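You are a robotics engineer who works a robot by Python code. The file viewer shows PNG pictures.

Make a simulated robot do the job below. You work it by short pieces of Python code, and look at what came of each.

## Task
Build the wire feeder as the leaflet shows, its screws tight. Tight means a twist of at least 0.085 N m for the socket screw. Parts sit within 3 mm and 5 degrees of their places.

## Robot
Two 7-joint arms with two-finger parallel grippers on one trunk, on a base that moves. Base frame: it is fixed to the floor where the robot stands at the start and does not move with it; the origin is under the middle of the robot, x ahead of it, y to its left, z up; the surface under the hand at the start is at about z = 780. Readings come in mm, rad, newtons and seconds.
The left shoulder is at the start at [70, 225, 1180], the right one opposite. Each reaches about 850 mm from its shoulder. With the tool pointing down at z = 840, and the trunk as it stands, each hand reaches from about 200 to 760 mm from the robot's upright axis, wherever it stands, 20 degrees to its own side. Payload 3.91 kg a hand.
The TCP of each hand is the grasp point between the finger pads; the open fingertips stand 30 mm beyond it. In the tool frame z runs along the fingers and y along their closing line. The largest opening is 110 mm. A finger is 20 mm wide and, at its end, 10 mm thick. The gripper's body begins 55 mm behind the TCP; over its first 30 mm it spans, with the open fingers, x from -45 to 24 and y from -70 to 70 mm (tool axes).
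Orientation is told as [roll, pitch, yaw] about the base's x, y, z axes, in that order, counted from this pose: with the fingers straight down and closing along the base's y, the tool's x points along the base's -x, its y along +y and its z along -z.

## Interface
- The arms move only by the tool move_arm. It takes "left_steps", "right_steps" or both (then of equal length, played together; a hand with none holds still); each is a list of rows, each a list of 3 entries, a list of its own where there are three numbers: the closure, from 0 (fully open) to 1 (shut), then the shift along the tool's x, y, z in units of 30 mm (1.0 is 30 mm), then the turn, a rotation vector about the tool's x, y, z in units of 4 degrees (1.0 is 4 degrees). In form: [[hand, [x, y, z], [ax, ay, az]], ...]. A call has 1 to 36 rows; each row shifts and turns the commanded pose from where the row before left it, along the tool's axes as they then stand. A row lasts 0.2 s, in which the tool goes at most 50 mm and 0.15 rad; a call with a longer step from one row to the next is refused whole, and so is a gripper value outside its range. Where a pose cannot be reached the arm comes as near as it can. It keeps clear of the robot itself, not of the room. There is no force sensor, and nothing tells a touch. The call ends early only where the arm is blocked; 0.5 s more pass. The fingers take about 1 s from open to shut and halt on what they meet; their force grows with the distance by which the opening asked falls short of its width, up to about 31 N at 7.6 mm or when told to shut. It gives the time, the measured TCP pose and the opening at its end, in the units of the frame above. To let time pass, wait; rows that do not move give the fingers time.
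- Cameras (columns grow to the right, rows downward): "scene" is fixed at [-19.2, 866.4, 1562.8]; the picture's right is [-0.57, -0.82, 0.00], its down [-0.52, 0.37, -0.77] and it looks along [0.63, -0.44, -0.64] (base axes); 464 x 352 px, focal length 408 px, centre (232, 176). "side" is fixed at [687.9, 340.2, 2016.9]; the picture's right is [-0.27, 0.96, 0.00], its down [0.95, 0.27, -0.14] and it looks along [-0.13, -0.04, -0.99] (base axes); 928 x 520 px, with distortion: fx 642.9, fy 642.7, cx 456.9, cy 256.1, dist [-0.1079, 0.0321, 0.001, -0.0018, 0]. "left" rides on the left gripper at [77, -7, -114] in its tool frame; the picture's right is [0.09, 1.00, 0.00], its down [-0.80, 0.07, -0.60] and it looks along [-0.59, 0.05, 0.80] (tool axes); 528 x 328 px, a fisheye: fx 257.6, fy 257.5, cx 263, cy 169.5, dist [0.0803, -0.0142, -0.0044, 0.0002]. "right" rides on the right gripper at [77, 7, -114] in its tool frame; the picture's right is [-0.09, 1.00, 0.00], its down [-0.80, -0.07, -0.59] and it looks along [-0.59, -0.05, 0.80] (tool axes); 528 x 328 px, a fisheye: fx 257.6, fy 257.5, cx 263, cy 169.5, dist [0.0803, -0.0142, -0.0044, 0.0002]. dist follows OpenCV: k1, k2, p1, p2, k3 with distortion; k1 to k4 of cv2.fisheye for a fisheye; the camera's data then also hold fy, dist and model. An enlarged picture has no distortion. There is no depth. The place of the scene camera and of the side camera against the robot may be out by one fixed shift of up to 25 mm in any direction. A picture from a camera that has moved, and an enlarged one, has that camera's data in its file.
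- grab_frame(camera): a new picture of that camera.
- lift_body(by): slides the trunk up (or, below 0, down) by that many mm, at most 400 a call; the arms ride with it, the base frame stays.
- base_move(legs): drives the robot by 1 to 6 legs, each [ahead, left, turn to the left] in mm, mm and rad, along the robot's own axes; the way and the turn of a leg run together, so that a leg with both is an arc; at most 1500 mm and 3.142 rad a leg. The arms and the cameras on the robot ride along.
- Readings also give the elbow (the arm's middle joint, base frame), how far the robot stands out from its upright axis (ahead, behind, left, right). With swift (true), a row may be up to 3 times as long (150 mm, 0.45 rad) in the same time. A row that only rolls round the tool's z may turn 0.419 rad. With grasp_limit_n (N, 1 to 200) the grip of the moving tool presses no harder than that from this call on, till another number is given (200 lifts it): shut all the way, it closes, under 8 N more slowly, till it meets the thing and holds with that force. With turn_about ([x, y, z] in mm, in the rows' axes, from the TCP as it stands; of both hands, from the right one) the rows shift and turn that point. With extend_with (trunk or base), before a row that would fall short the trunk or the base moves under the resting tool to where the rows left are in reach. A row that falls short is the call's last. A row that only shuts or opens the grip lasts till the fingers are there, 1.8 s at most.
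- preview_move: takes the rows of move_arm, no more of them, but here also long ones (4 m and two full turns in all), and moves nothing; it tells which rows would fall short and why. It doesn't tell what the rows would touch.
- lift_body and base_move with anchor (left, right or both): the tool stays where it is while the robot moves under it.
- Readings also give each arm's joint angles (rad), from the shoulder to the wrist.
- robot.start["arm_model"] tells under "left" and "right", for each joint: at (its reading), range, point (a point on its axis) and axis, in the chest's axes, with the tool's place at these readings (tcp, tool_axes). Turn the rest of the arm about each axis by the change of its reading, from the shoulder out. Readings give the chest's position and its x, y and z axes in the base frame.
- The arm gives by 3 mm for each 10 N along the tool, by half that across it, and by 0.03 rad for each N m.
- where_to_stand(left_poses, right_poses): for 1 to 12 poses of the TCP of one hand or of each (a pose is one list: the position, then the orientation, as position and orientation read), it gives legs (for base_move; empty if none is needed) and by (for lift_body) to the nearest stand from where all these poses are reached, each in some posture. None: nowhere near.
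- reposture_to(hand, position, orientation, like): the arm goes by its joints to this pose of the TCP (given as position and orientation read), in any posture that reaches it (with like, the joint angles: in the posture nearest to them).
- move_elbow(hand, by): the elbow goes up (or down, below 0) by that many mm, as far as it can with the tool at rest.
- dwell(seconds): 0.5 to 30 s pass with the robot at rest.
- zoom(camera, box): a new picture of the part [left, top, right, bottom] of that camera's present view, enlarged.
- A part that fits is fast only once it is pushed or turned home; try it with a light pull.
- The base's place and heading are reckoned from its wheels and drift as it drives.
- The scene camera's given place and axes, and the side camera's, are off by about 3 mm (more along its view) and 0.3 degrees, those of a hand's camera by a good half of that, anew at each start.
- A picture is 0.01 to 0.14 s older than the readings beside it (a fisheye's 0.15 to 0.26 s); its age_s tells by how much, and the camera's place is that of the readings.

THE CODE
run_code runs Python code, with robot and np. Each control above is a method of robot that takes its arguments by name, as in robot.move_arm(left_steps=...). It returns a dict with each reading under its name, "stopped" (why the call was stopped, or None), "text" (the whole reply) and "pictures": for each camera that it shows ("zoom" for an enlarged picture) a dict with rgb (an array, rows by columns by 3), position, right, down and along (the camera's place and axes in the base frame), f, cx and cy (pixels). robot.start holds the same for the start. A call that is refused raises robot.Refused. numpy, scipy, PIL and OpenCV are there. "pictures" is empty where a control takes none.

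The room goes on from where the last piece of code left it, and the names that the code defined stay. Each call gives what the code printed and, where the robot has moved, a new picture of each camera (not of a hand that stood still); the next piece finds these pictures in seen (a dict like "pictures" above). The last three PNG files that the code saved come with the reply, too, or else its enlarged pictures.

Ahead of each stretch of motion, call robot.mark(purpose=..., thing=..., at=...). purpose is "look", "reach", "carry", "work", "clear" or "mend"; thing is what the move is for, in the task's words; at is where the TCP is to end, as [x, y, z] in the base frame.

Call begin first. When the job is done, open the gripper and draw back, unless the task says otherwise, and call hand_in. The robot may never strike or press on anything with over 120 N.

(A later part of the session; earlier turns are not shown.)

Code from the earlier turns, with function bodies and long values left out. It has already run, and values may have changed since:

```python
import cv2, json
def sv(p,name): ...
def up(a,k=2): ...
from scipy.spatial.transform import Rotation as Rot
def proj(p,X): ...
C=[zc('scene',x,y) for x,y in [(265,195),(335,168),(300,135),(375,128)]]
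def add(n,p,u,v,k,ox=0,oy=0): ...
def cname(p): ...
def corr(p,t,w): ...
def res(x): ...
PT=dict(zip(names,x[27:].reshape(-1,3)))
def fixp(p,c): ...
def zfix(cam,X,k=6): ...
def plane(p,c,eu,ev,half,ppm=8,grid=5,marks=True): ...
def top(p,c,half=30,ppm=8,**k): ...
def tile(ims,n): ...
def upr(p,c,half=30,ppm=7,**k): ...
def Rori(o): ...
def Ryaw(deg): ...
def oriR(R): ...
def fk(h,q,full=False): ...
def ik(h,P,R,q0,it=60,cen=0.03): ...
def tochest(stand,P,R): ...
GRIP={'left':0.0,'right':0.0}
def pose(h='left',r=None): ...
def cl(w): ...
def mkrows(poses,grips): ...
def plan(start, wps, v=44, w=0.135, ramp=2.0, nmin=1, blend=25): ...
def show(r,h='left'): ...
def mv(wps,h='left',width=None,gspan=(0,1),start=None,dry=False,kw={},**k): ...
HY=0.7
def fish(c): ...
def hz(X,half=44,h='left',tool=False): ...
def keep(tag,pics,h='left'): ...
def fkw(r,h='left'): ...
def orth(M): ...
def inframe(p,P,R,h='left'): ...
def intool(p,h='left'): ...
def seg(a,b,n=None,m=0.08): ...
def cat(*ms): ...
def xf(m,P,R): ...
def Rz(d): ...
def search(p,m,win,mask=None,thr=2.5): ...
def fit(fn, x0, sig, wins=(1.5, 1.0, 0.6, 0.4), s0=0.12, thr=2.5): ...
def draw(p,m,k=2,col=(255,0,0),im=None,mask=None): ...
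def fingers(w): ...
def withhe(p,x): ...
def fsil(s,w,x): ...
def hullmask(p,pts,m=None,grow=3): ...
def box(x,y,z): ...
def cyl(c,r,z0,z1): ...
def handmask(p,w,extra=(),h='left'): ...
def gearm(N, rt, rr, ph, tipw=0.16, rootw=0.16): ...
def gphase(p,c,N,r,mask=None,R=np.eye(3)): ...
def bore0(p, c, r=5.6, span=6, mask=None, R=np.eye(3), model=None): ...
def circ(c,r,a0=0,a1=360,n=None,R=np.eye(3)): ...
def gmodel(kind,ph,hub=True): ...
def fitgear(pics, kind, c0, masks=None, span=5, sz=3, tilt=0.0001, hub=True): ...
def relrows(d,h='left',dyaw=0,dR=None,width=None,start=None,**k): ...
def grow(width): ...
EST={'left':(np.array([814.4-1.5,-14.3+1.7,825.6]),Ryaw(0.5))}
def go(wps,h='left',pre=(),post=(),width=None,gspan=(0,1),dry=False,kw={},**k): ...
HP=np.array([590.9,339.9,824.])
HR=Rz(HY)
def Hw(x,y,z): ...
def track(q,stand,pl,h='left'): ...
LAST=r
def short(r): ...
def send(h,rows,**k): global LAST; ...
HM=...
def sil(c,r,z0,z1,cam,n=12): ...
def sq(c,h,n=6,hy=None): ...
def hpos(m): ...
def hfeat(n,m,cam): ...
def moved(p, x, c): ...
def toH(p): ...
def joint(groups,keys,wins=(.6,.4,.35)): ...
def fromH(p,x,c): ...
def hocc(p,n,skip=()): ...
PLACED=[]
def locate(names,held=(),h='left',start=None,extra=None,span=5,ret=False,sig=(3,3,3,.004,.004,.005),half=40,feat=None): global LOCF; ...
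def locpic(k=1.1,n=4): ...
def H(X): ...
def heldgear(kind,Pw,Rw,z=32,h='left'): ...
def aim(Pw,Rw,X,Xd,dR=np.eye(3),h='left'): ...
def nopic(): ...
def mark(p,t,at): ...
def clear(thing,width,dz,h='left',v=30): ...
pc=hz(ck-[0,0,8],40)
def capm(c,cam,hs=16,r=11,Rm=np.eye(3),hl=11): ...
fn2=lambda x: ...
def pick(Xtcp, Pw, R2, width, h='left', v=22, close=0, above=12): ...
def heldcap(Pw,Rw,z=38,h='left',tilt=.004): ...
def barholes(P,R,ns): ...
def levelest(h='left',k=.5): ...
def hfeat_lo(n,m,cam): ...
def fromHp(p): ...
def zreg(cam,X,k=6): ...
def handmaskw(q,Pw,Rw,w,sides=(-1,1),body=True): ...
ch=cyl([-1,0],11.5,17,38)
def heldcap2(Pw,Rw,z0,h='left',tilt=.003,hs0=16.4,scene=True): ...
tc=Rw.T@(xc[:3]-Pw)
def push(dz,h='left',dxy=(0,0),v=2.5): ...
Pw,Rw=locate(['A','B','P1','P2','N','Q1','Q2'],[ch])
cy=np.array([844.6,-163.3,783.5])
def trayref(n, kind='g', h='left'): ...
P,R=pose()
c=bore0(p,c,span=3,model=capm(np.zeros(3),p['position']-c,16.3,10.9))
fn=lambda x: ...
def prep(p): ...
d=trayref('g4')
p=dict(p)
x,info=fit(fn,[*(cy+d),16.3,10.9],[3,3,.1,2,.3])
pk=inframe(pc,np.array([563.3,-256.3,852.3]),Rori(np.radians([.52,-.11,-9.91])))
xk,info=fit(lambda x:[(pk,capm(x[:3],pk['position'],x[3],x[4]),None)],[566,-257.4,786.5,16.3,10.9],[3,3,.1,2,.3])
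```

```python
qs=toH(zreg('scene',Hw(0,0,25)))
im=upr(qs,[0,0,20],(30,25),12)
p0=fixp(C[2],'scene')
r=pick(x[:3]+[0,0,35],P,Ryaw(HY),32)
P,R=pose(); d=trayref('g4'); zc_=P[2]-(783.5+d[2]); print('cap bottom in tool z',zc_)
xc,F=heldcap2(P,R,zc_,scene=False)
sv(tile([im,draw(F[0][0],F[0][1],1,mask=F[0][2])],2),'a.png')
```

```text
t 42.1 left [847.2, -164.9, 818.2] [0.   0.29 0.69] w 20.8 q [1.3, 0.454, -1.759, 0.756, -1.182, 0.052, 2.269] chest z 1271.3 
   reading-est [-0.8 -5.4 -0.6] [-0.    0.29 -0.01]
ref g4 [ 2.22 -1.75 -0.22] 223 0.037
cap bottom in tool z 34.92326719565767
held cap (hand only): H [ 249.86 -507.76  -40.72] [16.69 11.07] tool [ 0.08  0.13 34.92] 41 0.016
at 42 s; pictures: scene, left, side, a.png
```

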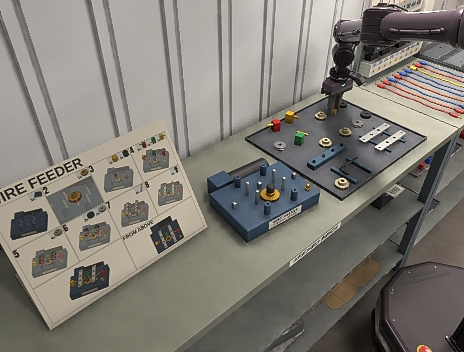

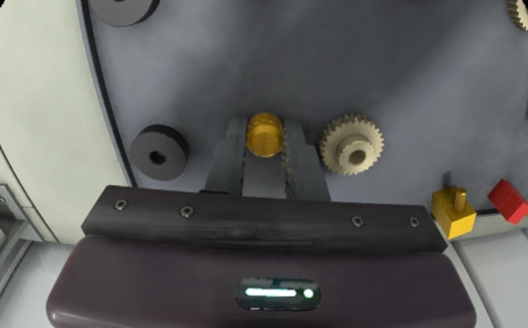

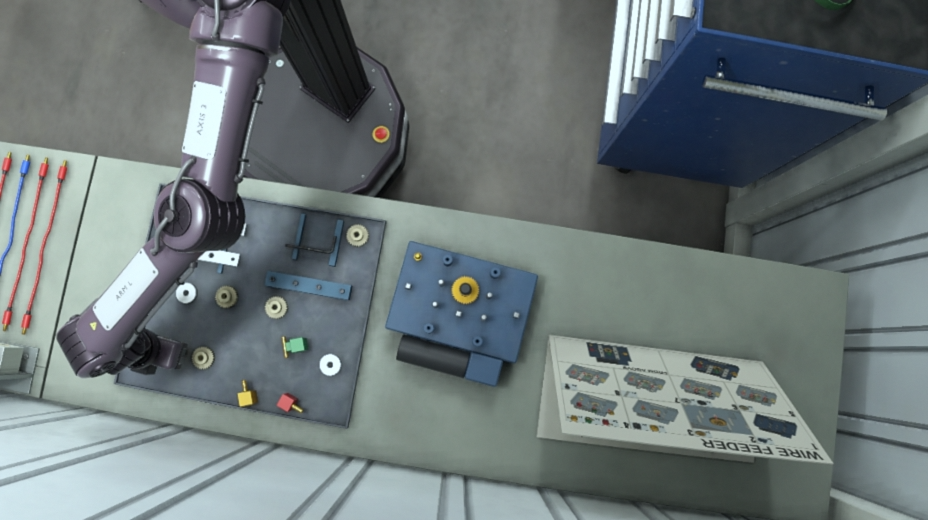

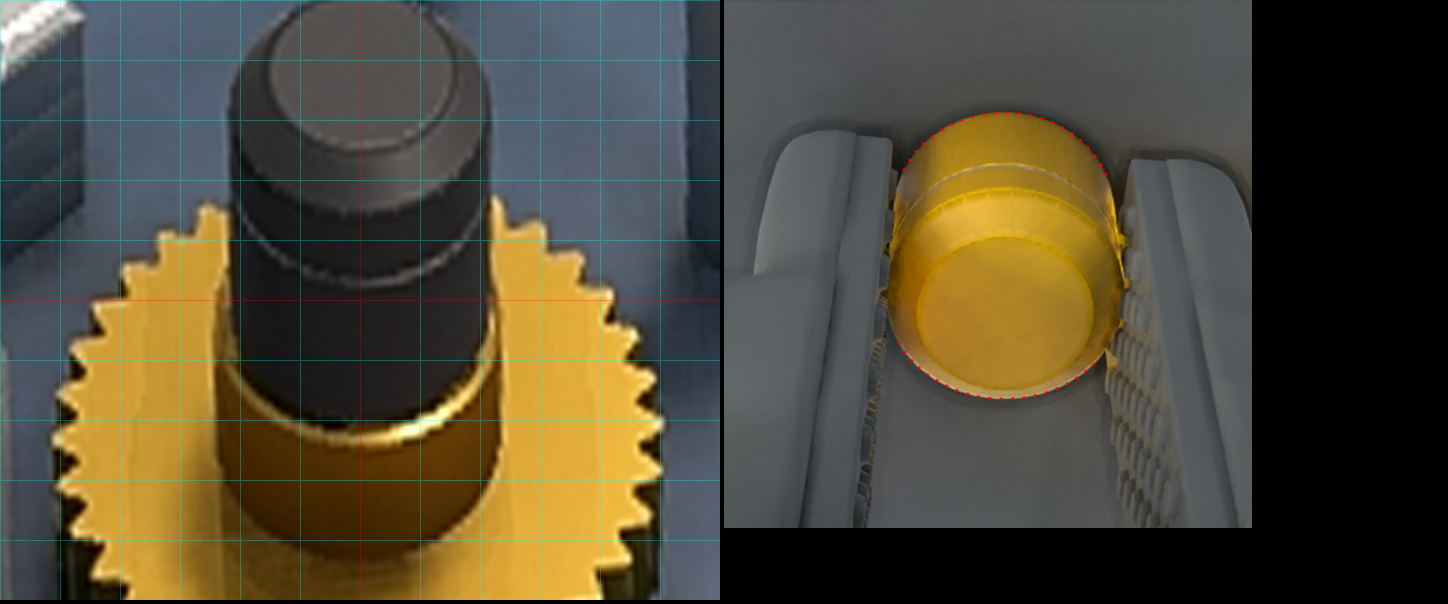

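```python
tc=R.T@(xc[:3]-P)
EST['left']=(P-d,EST['left'][1]); levelest(k=.4); P=EST['left'][0]
T=Hw(-37.5,-100,18.3+4+tc[2])
mark('carry','yellow cap',T-[0,0,15])
r=go([(P+[0,0,55],Ryaw(HY)),([700,40,905],Ryaw(HY)),(T+[0,0,38],Ryaw(HY)),(T,Ryaw(HY))],blend=18)
ch=cyl([0,0],11.5,15,35)
Pw,Rw=locate(['A','B','P1','P2','P3','Q1'],[ch])
xc,F=heldcap2(Pw,Rw,tc[2],scene=False)
sv(tile([locpic(.8,6),up(zreg('scene',Hw(-37.5,-100,20))['rgb'],3)[300:750,450:950]],1),'a.png')
```

```text
t 45.9 left [557.0, 239.0, 884.2] [0.   0.29 0.69] w 20.8 q [1.363, 2.063, -1.887, 1.887, -1.066, -0.054, 1.726] chest z 1269.4 
   reading-est [ 2.4 -0.4  3. ] [-0.    0.29 -0.01]
locate: TCP in H [-34.15 -97.9   58.03] ori [-0.04  0.29  0.54] vs est [3.32 2.14 0.81] n 223 rms 0.053 sd [0.11 0.06 0.17]
held cap (hand only): H [-34.45 -97.89  23.11] [16.7  11.06] tool [ 0.12  0.04 34.92] 39 0.03
at 46 s; pictures: scene, left, side, a.png
```

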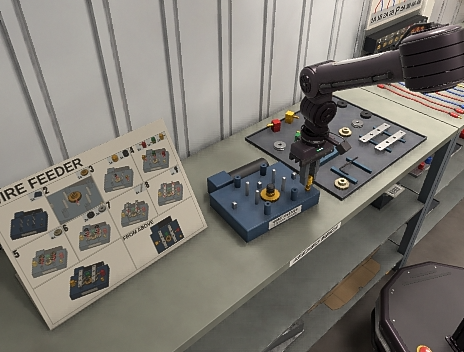

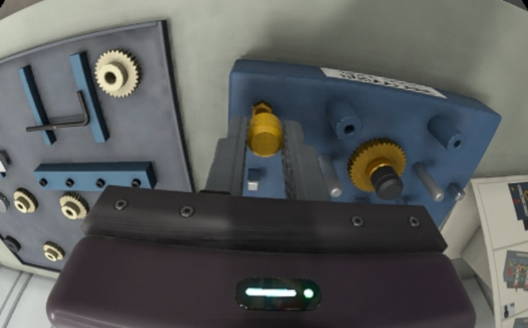

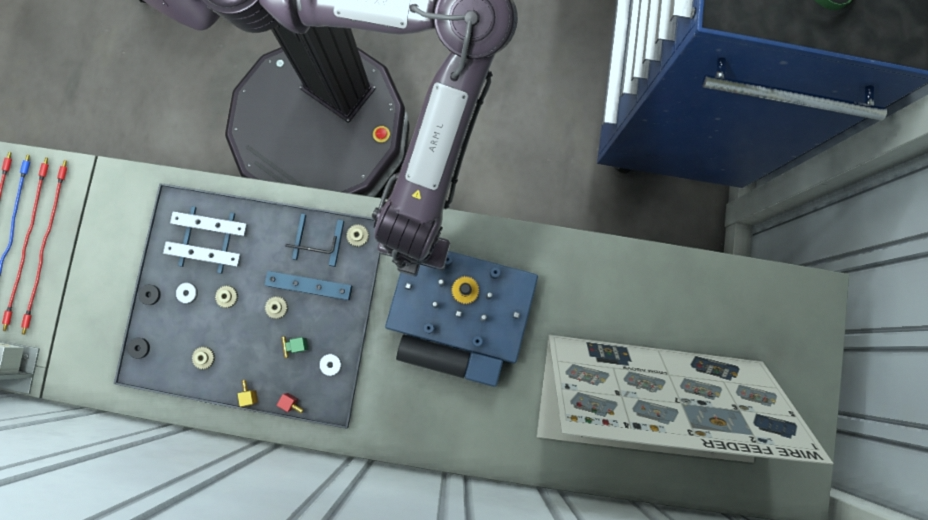

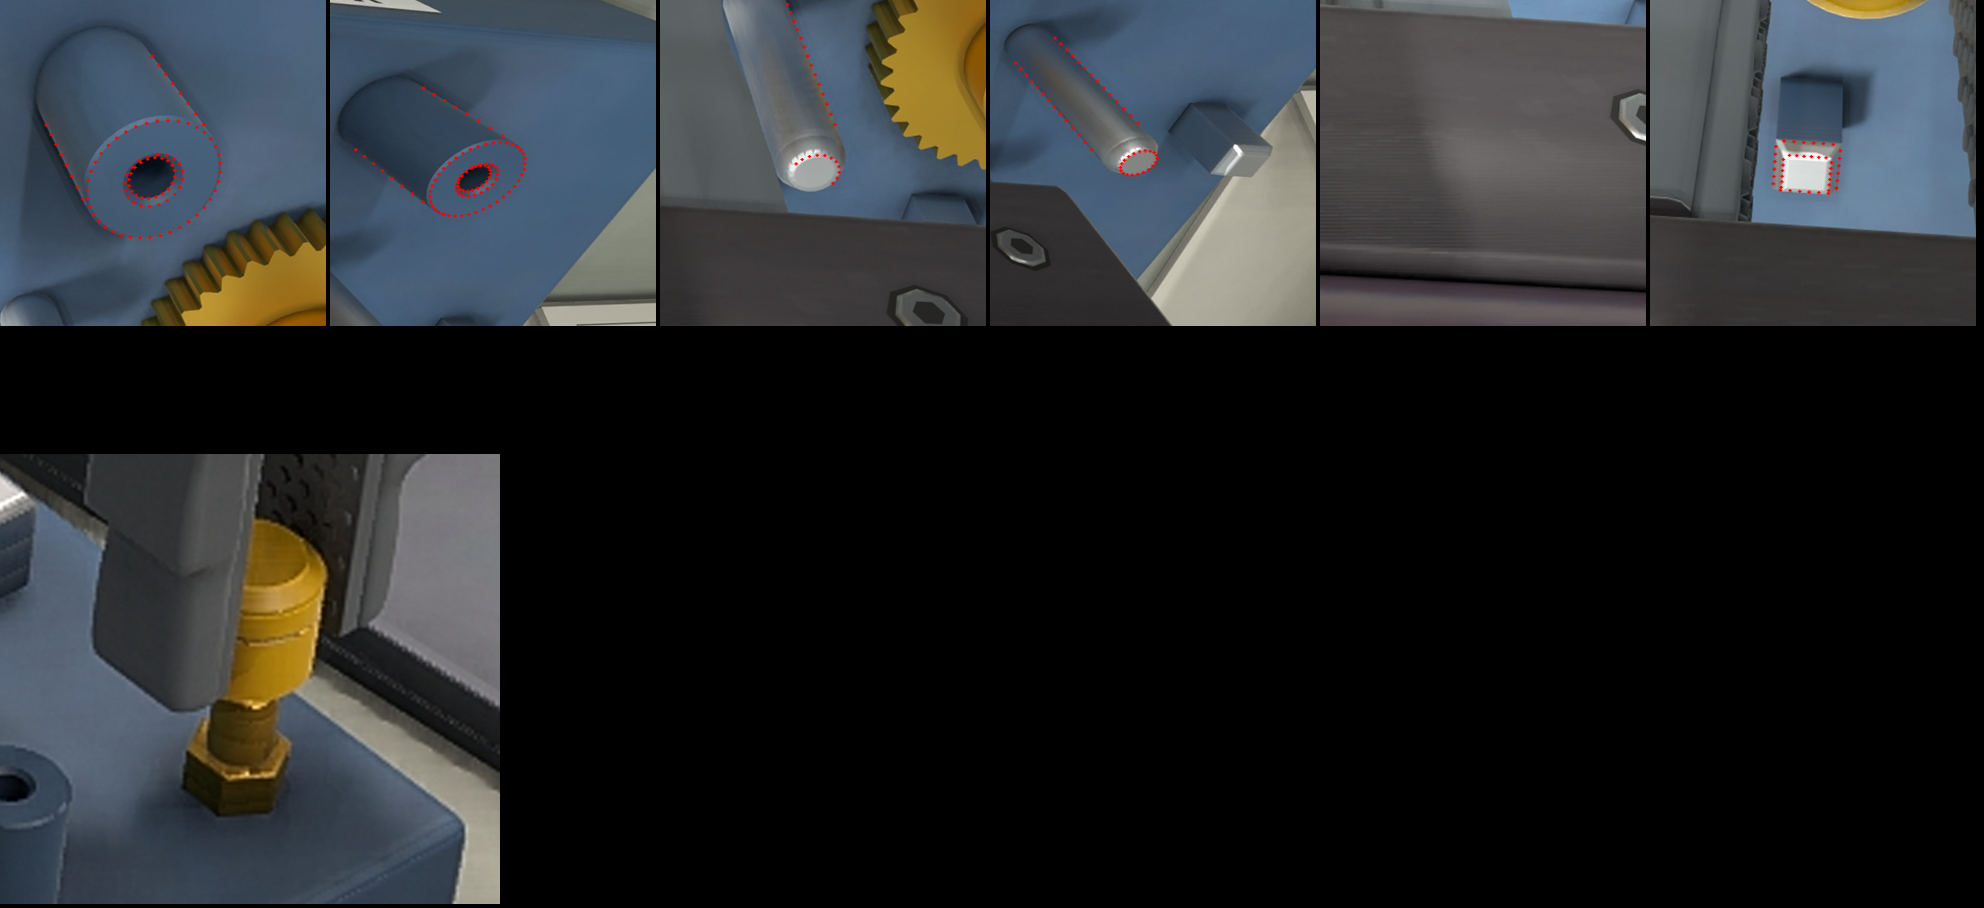

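```python
tc=Rw.T@(xc[:3]-Pw); LN=['A','B','P1','P2','Q1']
r=go([aim(Pw,Rw,xc[:3],Hw(-37.5,-100,19.8))],v=4)
Pw,Rw=locate(LN,[ch]); c=H(Pw+Rw@tc); print('cap',c)
if np.hypot(c[0]+37.5,c[1]+100)<1.0:
    r=go([aim(Pw,Rw,Pw+Rw@tc,Hw(-37.5+(c[0]+37.5)*.4,-100+(c[1]+100)*.4,1.0))],v=3.5,ramp=1)
    Pw,Rw=locate(LN,[ch]); print('cap if unslipped',H(Pw+Rw@tc)); xc,F=heldcap2(Pw,Rw,tc[2],scene=False)
sv(up(zreg('scene',Hw(-37.5,-100,20))['rgb'],3)[300:750,450:950],'a.png')
```

```text
t 47.6 left [554.8, 237.1, 878.7] [0.   0.29 0.69] w 20.8 q [1.358, 2.066, -1.901, 1.899, -1.049, -0.063, 1.733] chest z 1269.5 
   reading-est [-0.1 -2.3 -0. ] [-0.    0.29 -0.01]
locate: TCP in H [-38.67 -99.78  54.11] ori [-0.02  0.29  0.6 ] vs est [-1.47  0.22 -0.62] n 188 rms 0.051 sd [0.16 0.09 0.3 ]
cap [-38.968 -99.753  19.182]
at 48 s; pictures: scene, left, side, a.png
```

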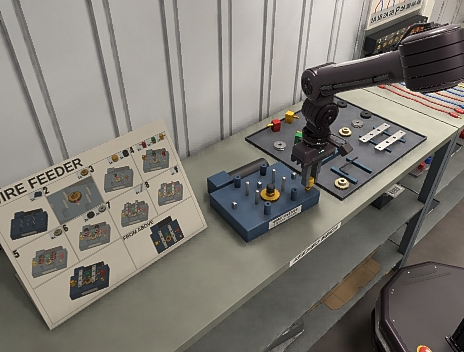

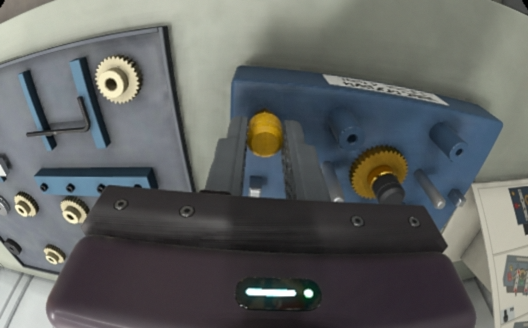

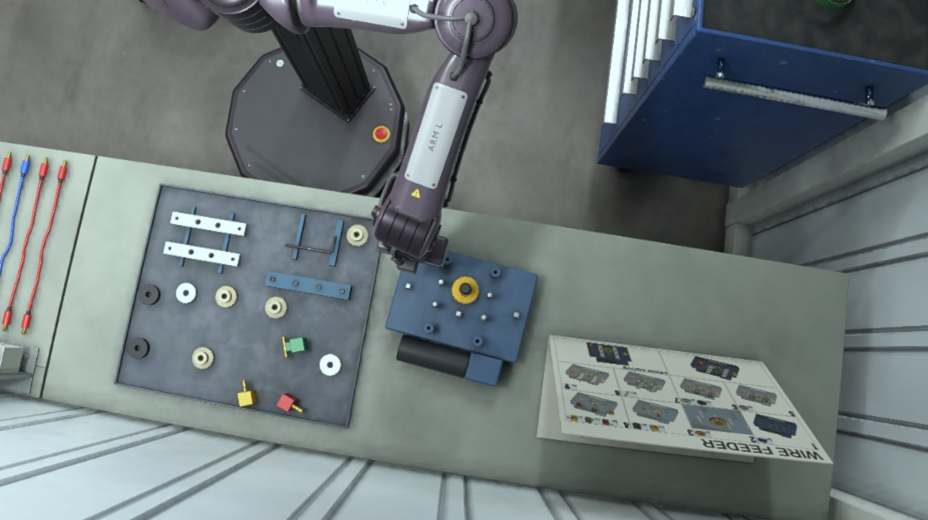

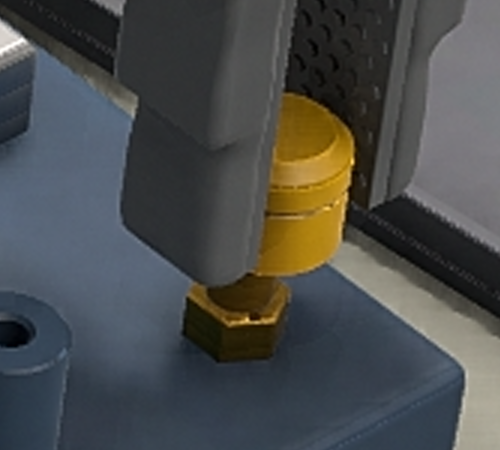

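```python
a=aim(Pw,Rw,Pw+Rw@tc,Hw(-37.6,-100,18.6))
r=go([a,(a[0]-[0,0,17.6],a[1])],v=3,ramp=1,blend=.5)
Pw,Rw=locate(LN,[ch]); print('cap if unslipped',H(Pw+Rw@tc)); xc,F=heldcap2(Pw,Rw,tc[2],scene=False)
sv(up(zreg('scene',Hw(-37.5,-100,20))['rgb'],3)[300:750,450:950],'a.png')
```

```text
t 49.4 left [556.2, 235.8, 866.5] [0.17 0.06 0.74] w 20.8 q [1.353, 2.03, -1.944, 1.868, -0.997, -0.066, 1.733] chest z 1269.0 
   reading-est [ 1.4 -3.6  6.6] [0.17 0.06 0.04]
locate: TCP in H [ -36.56 -100.55   40.86] ori [0.09 0.07 0.61] vs est [ 0.75 -0.51  4.94] n 190 rms 0.05 sd [0.18 0.12 0.32]
cap if unslipped [ -36.722 -100.454    5.941]
held cap (hand only): H [ -36.75 -100.45    5.94] [16.69 11.06] tool [ 0.15  0.04 34.92] 40 0.017
at 49 s; pictures: scene, left, side, a.png
```

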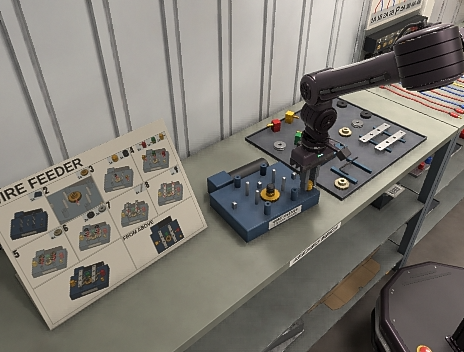

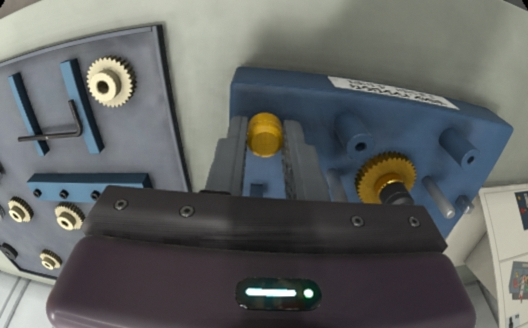

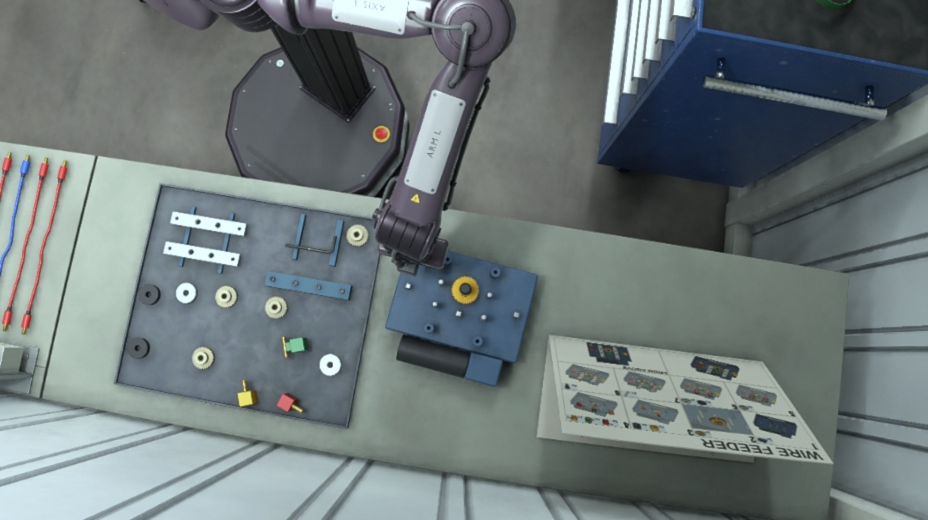

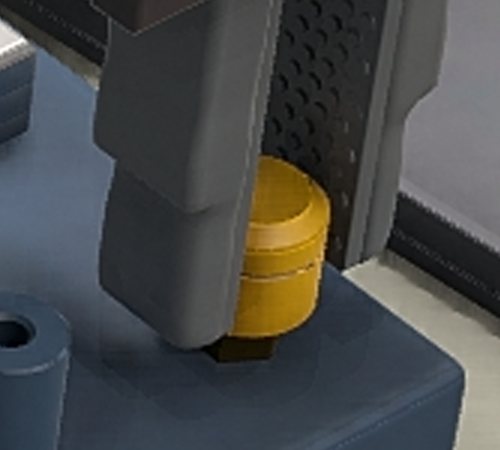

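```python
z0=H(Pw)[2]
mark('work','yellow cap',Pw)
r=push(-8,v=3)
Pw,Rw=locate(LN,[ch]); print('rise',H(Pw)[2]-z0); xc,F=heldcap2(Pw,Rw,tc[2],scene=False); nopic()
```

```text
t 50.6 left [555.6, 236.4, 870.3] [0.06 0.06 0.74] w 20.8 q [1.349, 2.044, -1.929, 1.88, -1.009, -0.065, 1.733] chest z 1269.4 
   reading-est [ 0.8 -3.   2.4] [0.06 0.06 0.04]
locate: TCP in H [-36.75 -99.97  45.94] ori [0.08 0.03 0.61] vs est [0.55 0.07 2.02] n 82 rms 0.06 sd [0.26 0.18 0.5 ]
rise 5.079352045057817
held cap (hand only): H [-36.94 -99.88  11.02] [16.71 11.06] tool [ 0.17  0.03 34.92] 38 0.024
at 51 s; pictures: scene, left, side, z.png
```

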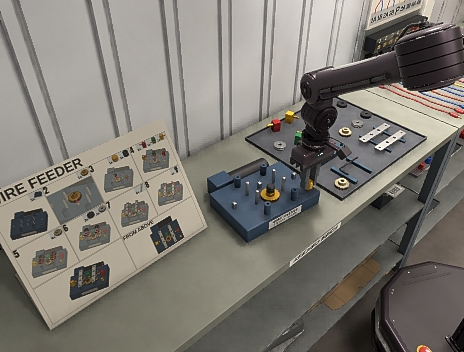

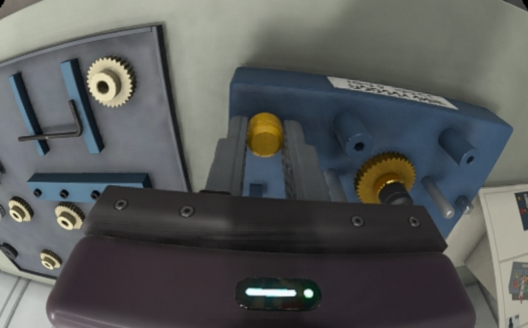

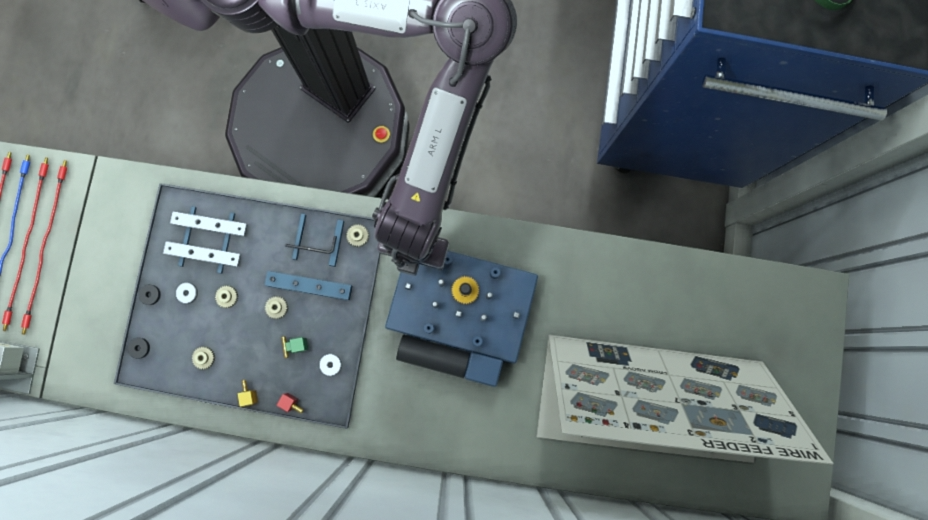

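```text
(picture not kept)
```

```python
def here(h='left'):
    # reading corrected by the last good sight offset
    return pose(h)
Pw,Rw=locate(LN,[ch],span=4); print(H(Pw+Rw@tc)); pic0=locpic(.7,5)
r=push(14,v=3,dxy=(-.4,.2))
Pw,Rw=locate(LN,[ch]); print('cap if unslipped',H(Pw+Rw@tc)); xc,F=heldcap2(Pw,Rw,tc[2],scene=False)
sv(tile([pic0,locpic(.7,5),up(zreg('scene',Hw(-37.5,-100,20))['rgb'],3)[300:750,450:950]],1),'a.png')
```

```text
locate: TCP in H [-36.72 -99.97  45.99] ori [0.08 0.05 0.62] vs est [0.59 0.06 2.07] n 78 rms 0.057 sd [0.26 0.17 0.51]
[-36.868 -99.883  11.068]
t 52.1 left [557.0, 236.6, 864.5] [0.29 0.   0.74] w 21.0 q [1.401, 2.026, -1.991, 1.854, -0.998, -0.082, 1.721] chest z 1272.9 
   reading-est [ 2.6 -3.  10.6] [0.29 0.   0.04]
locate: TCP in H [ -36.93 -100.5    39.19] ori [0.3  0.04 0.62] vs est [ 0.78 -0.66  9.27] n 182 rms 0.051 sd [0.18 0.12 0.31]
cap if unslipped [ -37.074 -100.271    4.271]
held cap (hand only): H [ -36.35 -100.21    4.27] [16.83 11.18] tool [-0.6   0.1  34.92] 43 0.029
at 52 s; pictures: scene, left, side, a.png
```

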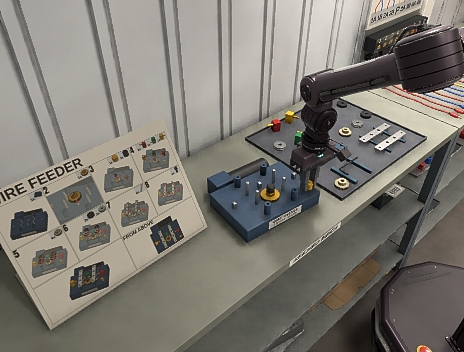

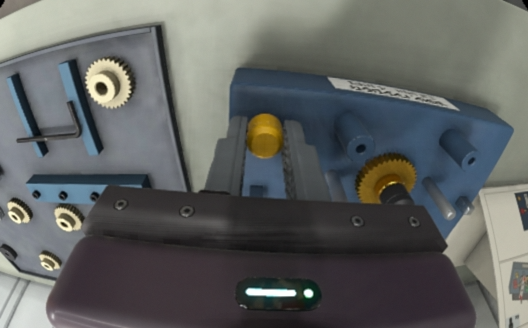

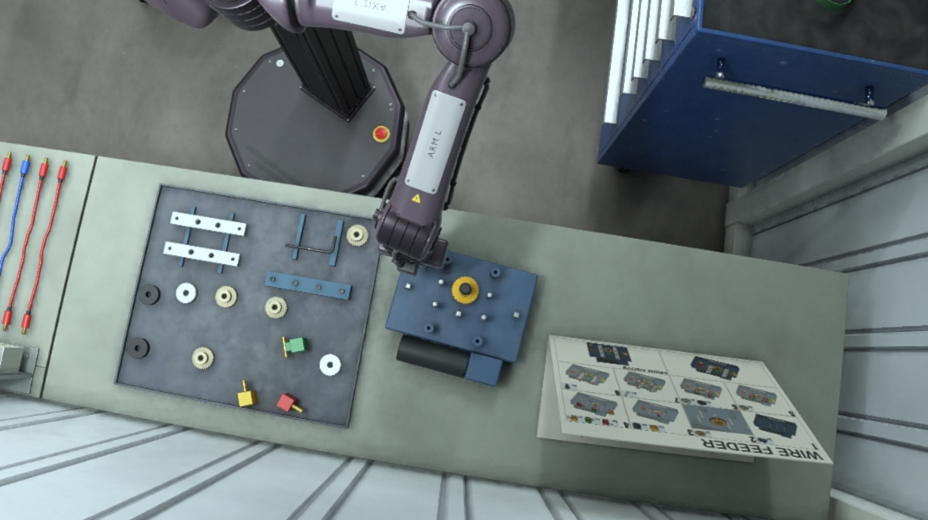

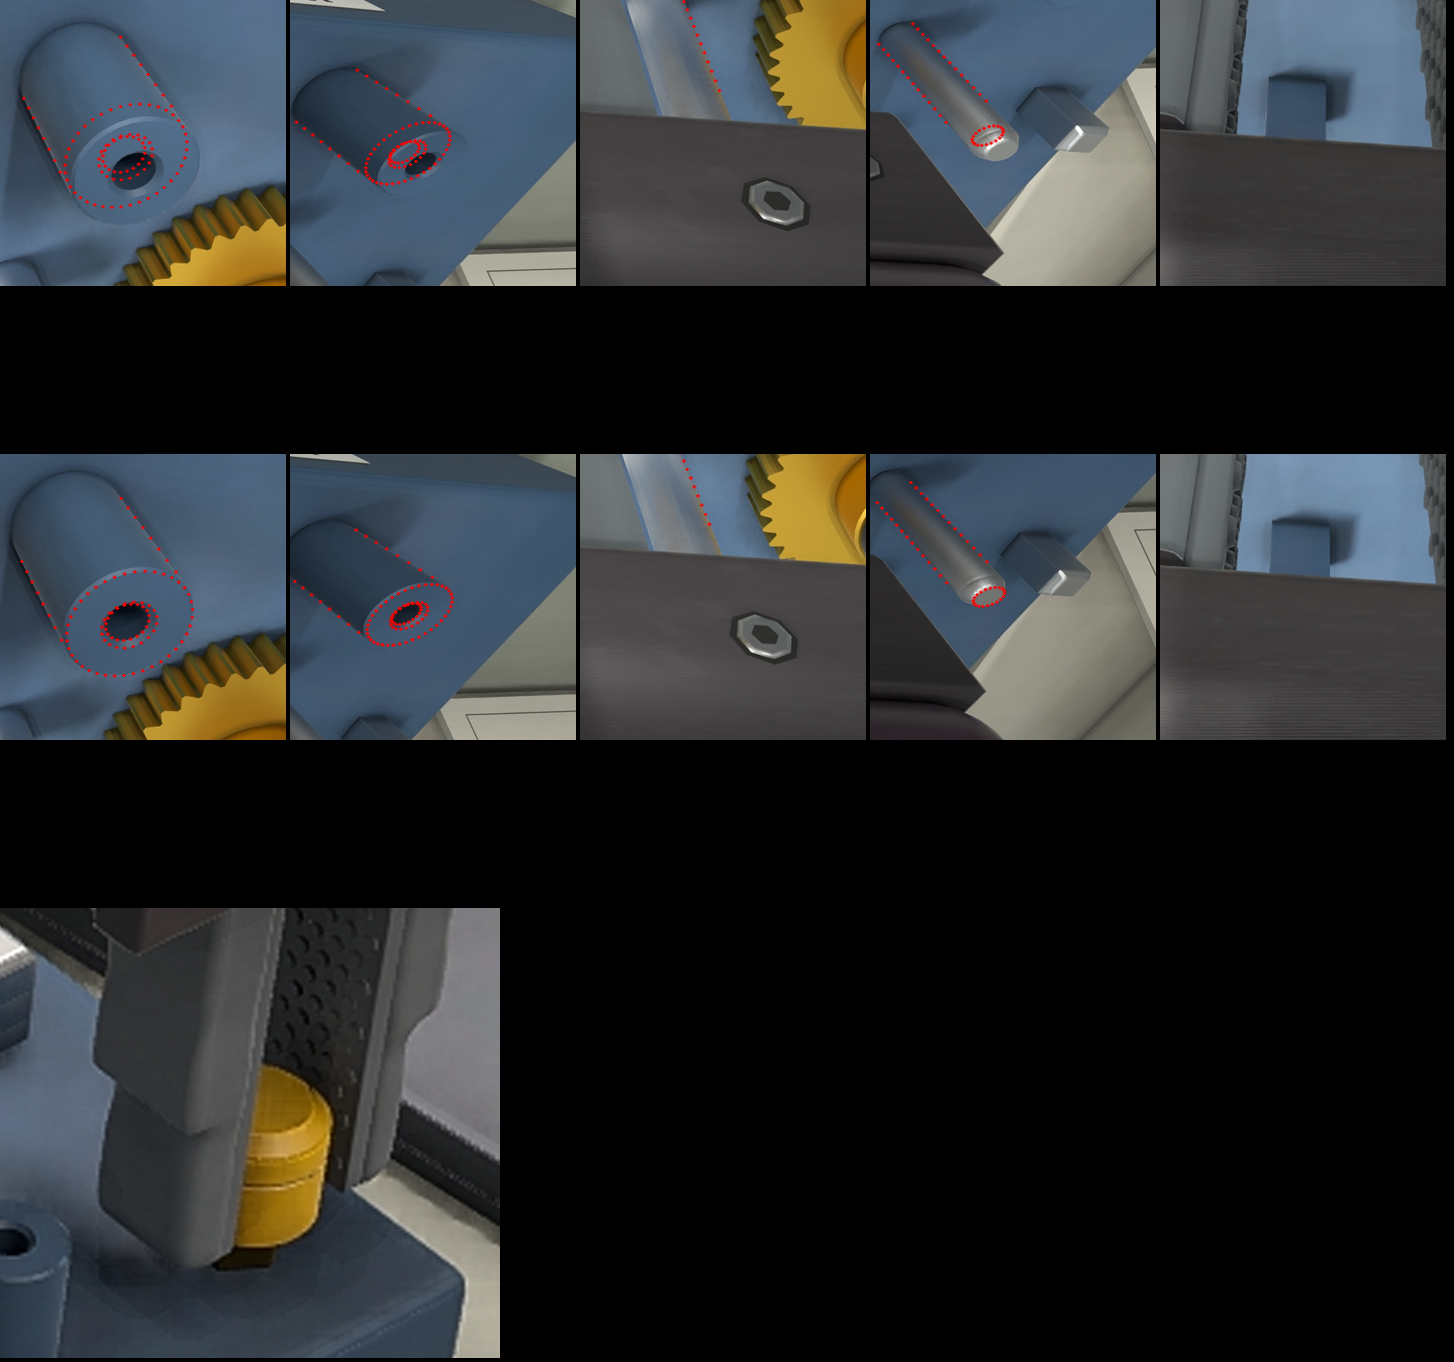

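```python
def coarse(vs,span,zs):
    d=np.arange(-span,span+.01,.5); D=np.stack(np.meshgrid(d,d,zs,indexing='ij'),-1).reshape(-1,3); sc=np.zeros(len(D))
    for p,m,k in vs:
        if k is not None:
            uv=proj(p,m[0]); ii=np.clip(uv.astype(int),0,527); o=k[ii[:,1],ii[:,0]]==0; m=(m[0][o],m[1][o])
        if len(m[0])==0: continue
        g=cv2.GaussianBlur(prep(p),(0,0),1.8); uv=proj(p,m[0][None]-D[:,None]); t=proj(p,m[0]+.05*m[1])-proj(p,m[0]); t/=np.linalg.norm(t,axis=-1,keepdims=True); nn=np.stack([t[...,1],-t[...,0]],-1)[None]
        f=lambda q:cv2.remap(g,(q[...,0]-.5).astype(np.float32),(q[...,1]-.5).astype(np.float32),cv2.INTER_LINEAR,borderMode=cv2.BORDER_REPLICATE)
        sc+=np.minimum(np.linalg.norm(f(uv+3*nn)-f(uv-3*nn),axis=-1),20).sum(1)
    return D[np.argmax(sc)]
FEAT={}
def locate(names,held=(),h='left',start=None,span=5,sig=(3,3,3,.003,.003,.004),half=40,quiet=False):
    P,R=start or pose(h); w=LAST[h+'_width']; hp_=hpos(HM); vs=[]
    for n in names:
        c=np.array(FEAT[n][0] if n in FEAT else hp_[n],float)
        p=hz(Hw(*(c-[0,0,3])),half,h); q=toH(inframe(p,P,R,h)); k=handmask(p,w,held,h)
        for o in PLACED:
            if n not in o[1] and np.linalg.norm(o[0].mean(0)-q['position'])<np.linalg.norm(c-[0,0,10]-q['position']): k=hullmask(q,o[0],k,1)
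        vs.append((q,FEAT[n][1](q['position']) if n in FEAT else hfeat(n,HM,q['position']),k))
    c0=H(P); d0=coarse(vs,span,np.arange(-6,6.1,1.))
    fn=lambda x:[(moved(p,x,c0),m,k) for p,m,k in vs]
    x,info=fit(fn,[*d0,0,0,0],sig,wins=(1.2,.8,.5,.35,.3))
    Pw=HP+HR@(c0+x[:3]); Rw=HR@Rot.from_rotvec(x[3:]).as_matrix()@HR.T@R
    global LOCF; LOCF=fn(x); tot=0
    for p,m,k in LOCF:
        uv=proj(p,m[0]); ii=np.clip(uv.astype(int),0,527); tot+=int(((k[ii[:,1],ii[:,0]]==0)&(uv.min(1)>6)&(uv.max(1)<522)).sum())
    print('locate: TCP in H',(c0+x[:3]).round(2),'ori',np.degrees(oriR(Rw)).round(2),'vs est',(Pw-EST[h][0]).round(2),'n %d/%d'%(info['n'],tot),'rms',info['rms'],'sd',info['sd'][:3].round(2),'POOR' if info['n']<.6*tot else '')
    return Pw,Rw
def clear(thing,width,dz,h='left',v=30,relax=0):
    P,R=EST[h]; mark('clear',thing,P+[0,0,dz+relax]); pre=[]
    if relax:
        ps=plan((P,R),[(P+[0,0,relax],R)],v=8,ramp=1); pre=mkrows(ps,[GRIP[h]]*(len(ps)-1)); P=P+[0,0,relax]; EST[h]=(P,R)
    return go([(P+[0,0,dz],R)],h=h,pre=pre+grow(width),v=v,ramp=1.5)
# guide model, in its own frame: base centre at origin, tube or arm along +x
def guidem(kind,cam,hw=12,ht=36):
    ms=[sq([0,0,ht],hw,14)]
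    for a in range(4):
        Rm=Rz(90*a); n=Rm@[1,0,0]; n2=Rm@[0,1,0]
        v1=(cam-n*hw)@n>0; v2=(cam-n2*hw)@n2>0
        if v1: ms.append(seg(Rm@[hw,-hw,0],Rm@[hw,hw,0],14,.1))
        if v1!=v2: ms.append(seg(Rm@[hw,hw,0],Rm@[hw,hw,ht],14,.1))
    return cat(*ms)
def fitguide(ps,kind,c,yaw,masks=None,sig=(3,3,.3,4,.3,.5),hw=12,ht=36,wins=(2,1.3,.8,.5,.4)):
    masks=masks or [None]*len(ps); cams=[Rz(yaw).T@(p['position']-c) for p in ps]
    fn=lambda x:[(p,xf(guidem(kind,cm,x[4],x[5]),x[:3],Rz(x[3])),k) for p,cm,k in zip(ps,cams,masks)]
    x,info=fit(fn,[*c,yaw,hw,ht],sig,wins=wins,thr=1.8); return x,info,fn(x)
ims=[];GD={}
for n,yw in [('green',-64),('yellow',-153),('red',77.5)]:
    X=np.array([*PT[n][:2],783.5]); ps_=[zfix('side',X+[0,0,20]),zfix('scene',X+[0,0,20])]
    x,info,F=fitguide(ps_,n,X,yw); GD[n]=x; print(n,x,info['n'],info['rms'])
    for (p,m,k) in F:
        u,v=proj(p,X+[0,0,18])*2; ims.append(draw(p,m,2)[int(v)-140:int(v)+140,int(u)-140:int(u)+140])
sv(tile(ims,6),'a.png')
```

```text
green [771.977  69.07  783.26  -63.156  11.638  35.719] 162 0.098
yellow [ 893.288    5.481  782.964 -152.774   11.984   35.759] 206 0.105
red [878.904  79.438 782.823  77.157  11.752  35.797] 200 0.086
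at 52 s; pictures: a.png
```

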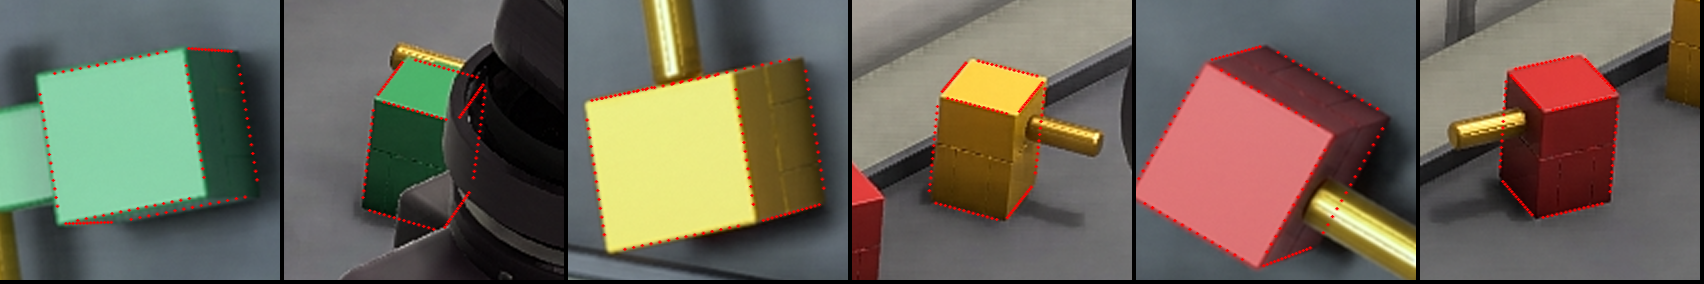

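```python
clear('yellow cap',36,45,relax=8)
PLACED.append((cyl([-37.5,-100],11.5,6,26),['capy']))
EST['left']=(EST['left'][0]+[0,0,1],EST['left'][1]); levelest(k=.3)
g=GD['green']; X=g[:3]
mark('reach','green guide',X+[0,0,46])
r=go([([640,180,905],Ryaw(-25)),(X+[0,0,112],Ryaw(g[3])),(X+[0,0,80],Ryaw(g[3]))],width=42,blend=18)
def seeguide(n,c,yaw,P,R,h='left',sig=(3,3,2,3,.02,.02),span=5,extra=()):
    p=hz(c+[0,0,22],52,h); q=inframe(p,P,R,h); k=handmask(p,LAST[h+'_width'],extra,h)
    m=xf(guidem(n,Rz(yaw).T@(q['position']-c),11.8,35.8),c,Rz(yaw))
    if span: c=c-coarse([(q,m,k)],span,[0])
    x,info,F=fitguide([q],n,c,yaw,[k],sig=sig,hw=11.8,ht=35.8,wins=(1.2,.8,.5,.4)); return x,info,F
P,R=pose(); PT['g2']=np.array([717.5,2.8,803.5]); d=trayref('g2')
x,info,F=seeguide('green',X+d,g[3],P,R,sig=(3,3,.05,3,.3,.5)); print(x,x[:3]-X,info['n'],info['rms'])
sv(draw(F[0][0],F[0][1],1,mask=F[0][2]),'a.png')
```

```text
t 54.2 left [554.0, 236.2, 909.5] [0.06 0.   0.74] w 36.1 q [1.377, 2.115, -1.824, 1.937, -1.143, -0.054, 1.731] chest z 1272.6 
   reading-est [-0.4 -3.4  2.6] [0.06 0.   0.04]
t 57.5 left [773.1, 64.4, 863.2] [  0.23  -0.11 -63.48] w 41.8 q [1.312, 1.229, -1.707, 1.414, -1.175, -0.031, 1.0] chest z 1272.3 
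   reading-est [ 1.1 -4.7 -0.1] [ 0.   -0.26 -0.33]
ref g2 [ 2.25 -2.6  -1.26] 194 0.054
[774.646  66.63  781.996 -63.897  12.152  36.083] [ 2.669 -2.44  -1.264] 89 0.065
at 57 s; pictures: scene, left, side, a.png
```

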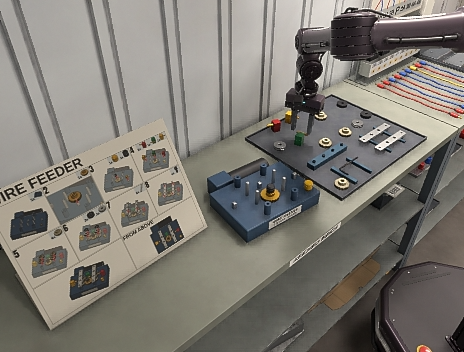

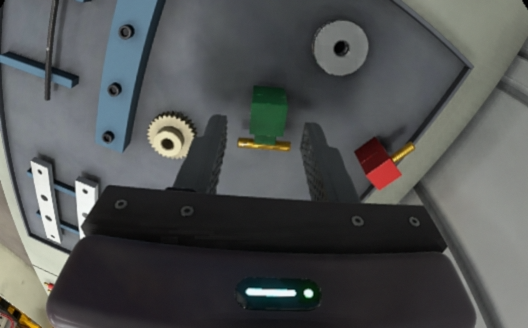

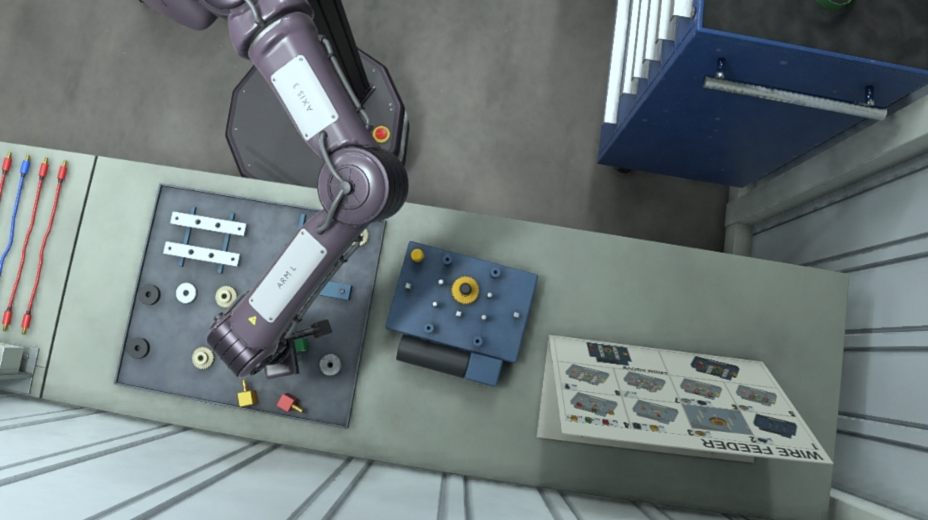

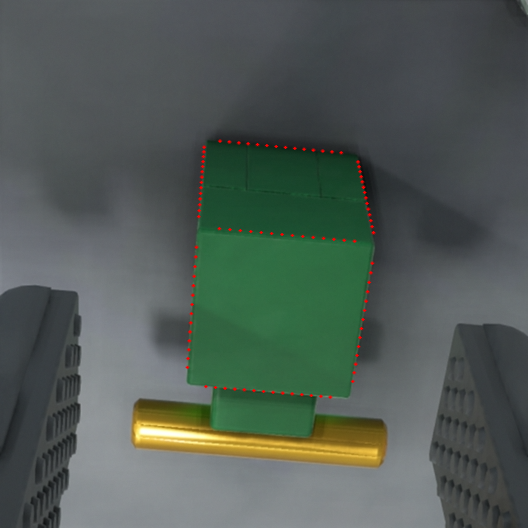

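```python
def prep(p):
    if '_g2' not in p:
        a=p['rgb'].astype(np.float32)
        if p.get('chroma'):
            L=a.mean(2,keepdims=True); a=np.concatenate([L*.45,(a-L)*1.8],2)
        p['_g2']=cv2.GaussianBlur(a*.85,(0,0),0.7)
    return p['_g2']
def seeguide(n,c,yaw,P,R,h='left',sig=(3,3,2,3,.02,.02),span=5,extra=(),hw=11.9,ht=35.9):
    p=hz(c+[0,0,22],52,h); p['chroma']=1; q=inframe(p,P,R,h); k=handmask(p,LAST[h+'_width']+.6,extra,h)
    m=xf(guidem(n,Rz(yaw).T@(q['position']-c),hw,ht),c,Rz(yaw))
    if span: c=c-coarse([(q,m,k)],span,[0])
    x,info,F=fitguide([q],n,c,yaw,[k],sig=sig,hw=hw,ht=ht,wins=(1.0,.7,.5,.35)); return x,info,F
x,info,F=seeguide('green',X+d,g[3],P,R,sig=(3,3,.05,3,.3,.5)); print(x,x[:3]-X,info['n'],info['rms']); i0=draw(F[0][0],F[0][1],1,mask=F[0][2])
dyaw=x[3]-np.degrees(oriR(R)[2])
r=pick(x[:3]+[0,0,46],P,Rz(dyaw)@EST['left'][1],38)
P,R=pose(); d=trayref('g2'); zb=P[2]-(X[2]+d[2]); print('base in tool z',zb)
x,info,F=seeguide('green',P-[0,0,zb],np.degrees(oriR(R)[2]),P,R,sig=(3,3,.05,3,.3,.5),span=2); print(x,R.T@(x[:3]-P),x[3]-np.degrees(oriR(R)[2]),info['n'],info['rms'])
sv(tile([i0,draw(F[0][0],F[0][1],1,mask=F[0][2])],2),'a.png')
```

```text
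[774.636  66.588 781.996 -63.918  12.112  36.006] [ 2.659 -2.483 -1.264] 83 0.043
t 59.3 left [775.7, 67.6, 829.1] [ -0.06   0.   -63.43] w 23.2 q [1.243, 1.176, -1.723, 1.328, -1.094, -0.016, 0.972] chest z 1272.3 
   reading-est [ 2.2 -3.7  1. ] [-0.03  0.05  0.16]
ref g2 [ 1.96 -2.67  0.43] 178 0.038
base in tool z 45.4065741282119
[775.752  67.469 783.693 -63.413  12.041  35.787] [-0.14   0.033 45.407] 0.013520551043939122 49 0.033
at 59 s; pictures: scene, left, side, a.png
```

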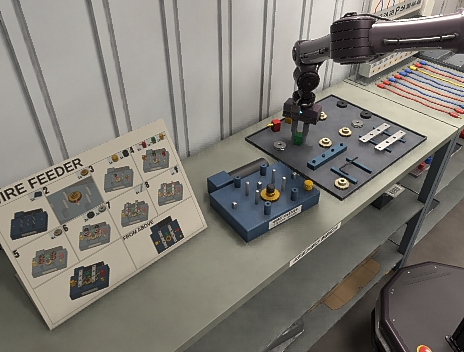

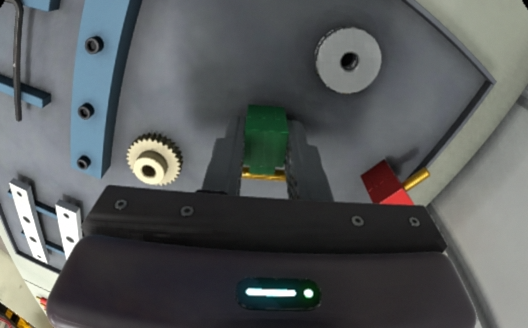

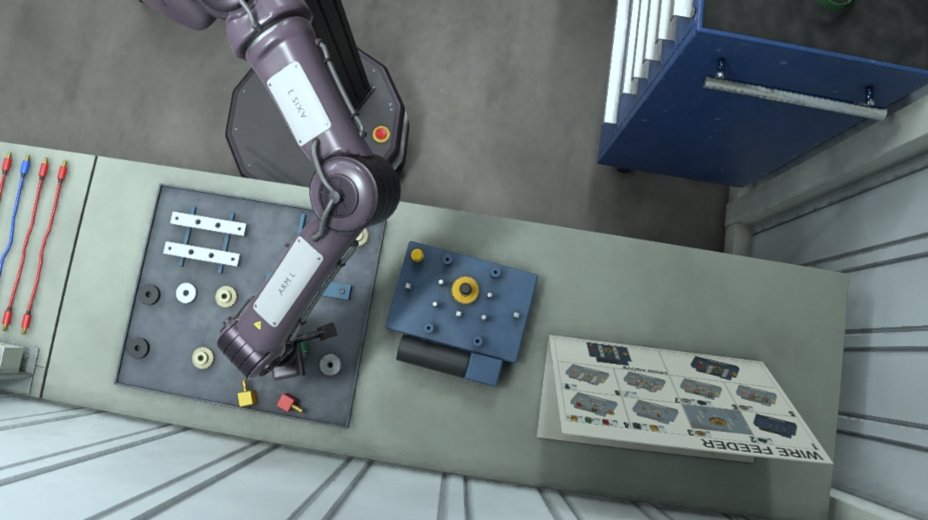

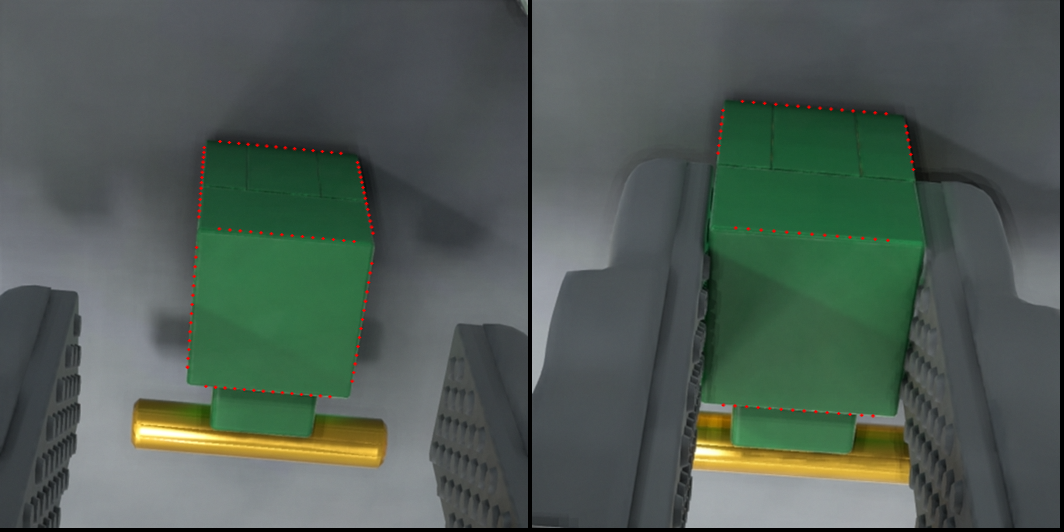

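```python
tc=R.T@(x[:3]-P)
EST['left']=(P-d,EST['left'][1]); levelest(k=.4); P=EST['left'][0]
T=Hw(45.5,0,17.3+5+tc[2]); YT=HY-180
mark('carry','green guide',T-[0,0,23])
r=go([(P+[0,0,50],Ryaw(-68)),([715,200,930],Ryaw(-125)),(T+[0,0,42],Ryaw(YT)),(T,Ryaw(YT))],blend=18)
gb=[box([-13,13],[-13,13],[9,46]),box([-30,-12],[-21,21],[14,24])]
LN=['C','D','P3','P4','Q1','Q2']
Pw,Rw=locate(LN,gb)
def heldguide(n,Pw,Rw,tc,yoff=0):
    x,info,F=seeguide(n,Pw+Rw@tc,np.degrees(oriR(Rw)[2])+yoff,Pw,Rw,sig=(2,2,.8,2,.01,.01),span=0,hw=12.05,ht=35.85)
    print('held',n,'H',H(x[:3]).round(2),'yaw',round(x[3]-HY,2),'tool',(Rw.T@(x[:3]-Pw)).round(2),info['n'],info['rms']); return x,F
x,F=heldguide('green',Pw,Rw,tc)
sv(locpic(.7,6),'a.png')
```

```text
t 63.6 left [635.1, 338.6, 897.5] [   0.     -0.17 -179.05] w 23.2 q [1.239, 1.829, -1.724, 1.368, -1.117, 0.173, -1.63] chest z 1264.2 
   reading-est [-1.3 -1.9  5.8] [-0.    0.17  0.25]
locate: TCP in H [43.56 -0.65 70.34] ori [   0.08   -0.26 -179.28] vs est [-1.93 -0.67  2.63] n 285/384 rms 0.064 sd [0.07 0.06 0.07] 
held green H [43.1  -0.72 24.44] yaw -180.09 tool [-0.25  0.01 45.9 ] 41 0.022
at 64 s; pictures: scene, left, side, a.png
```

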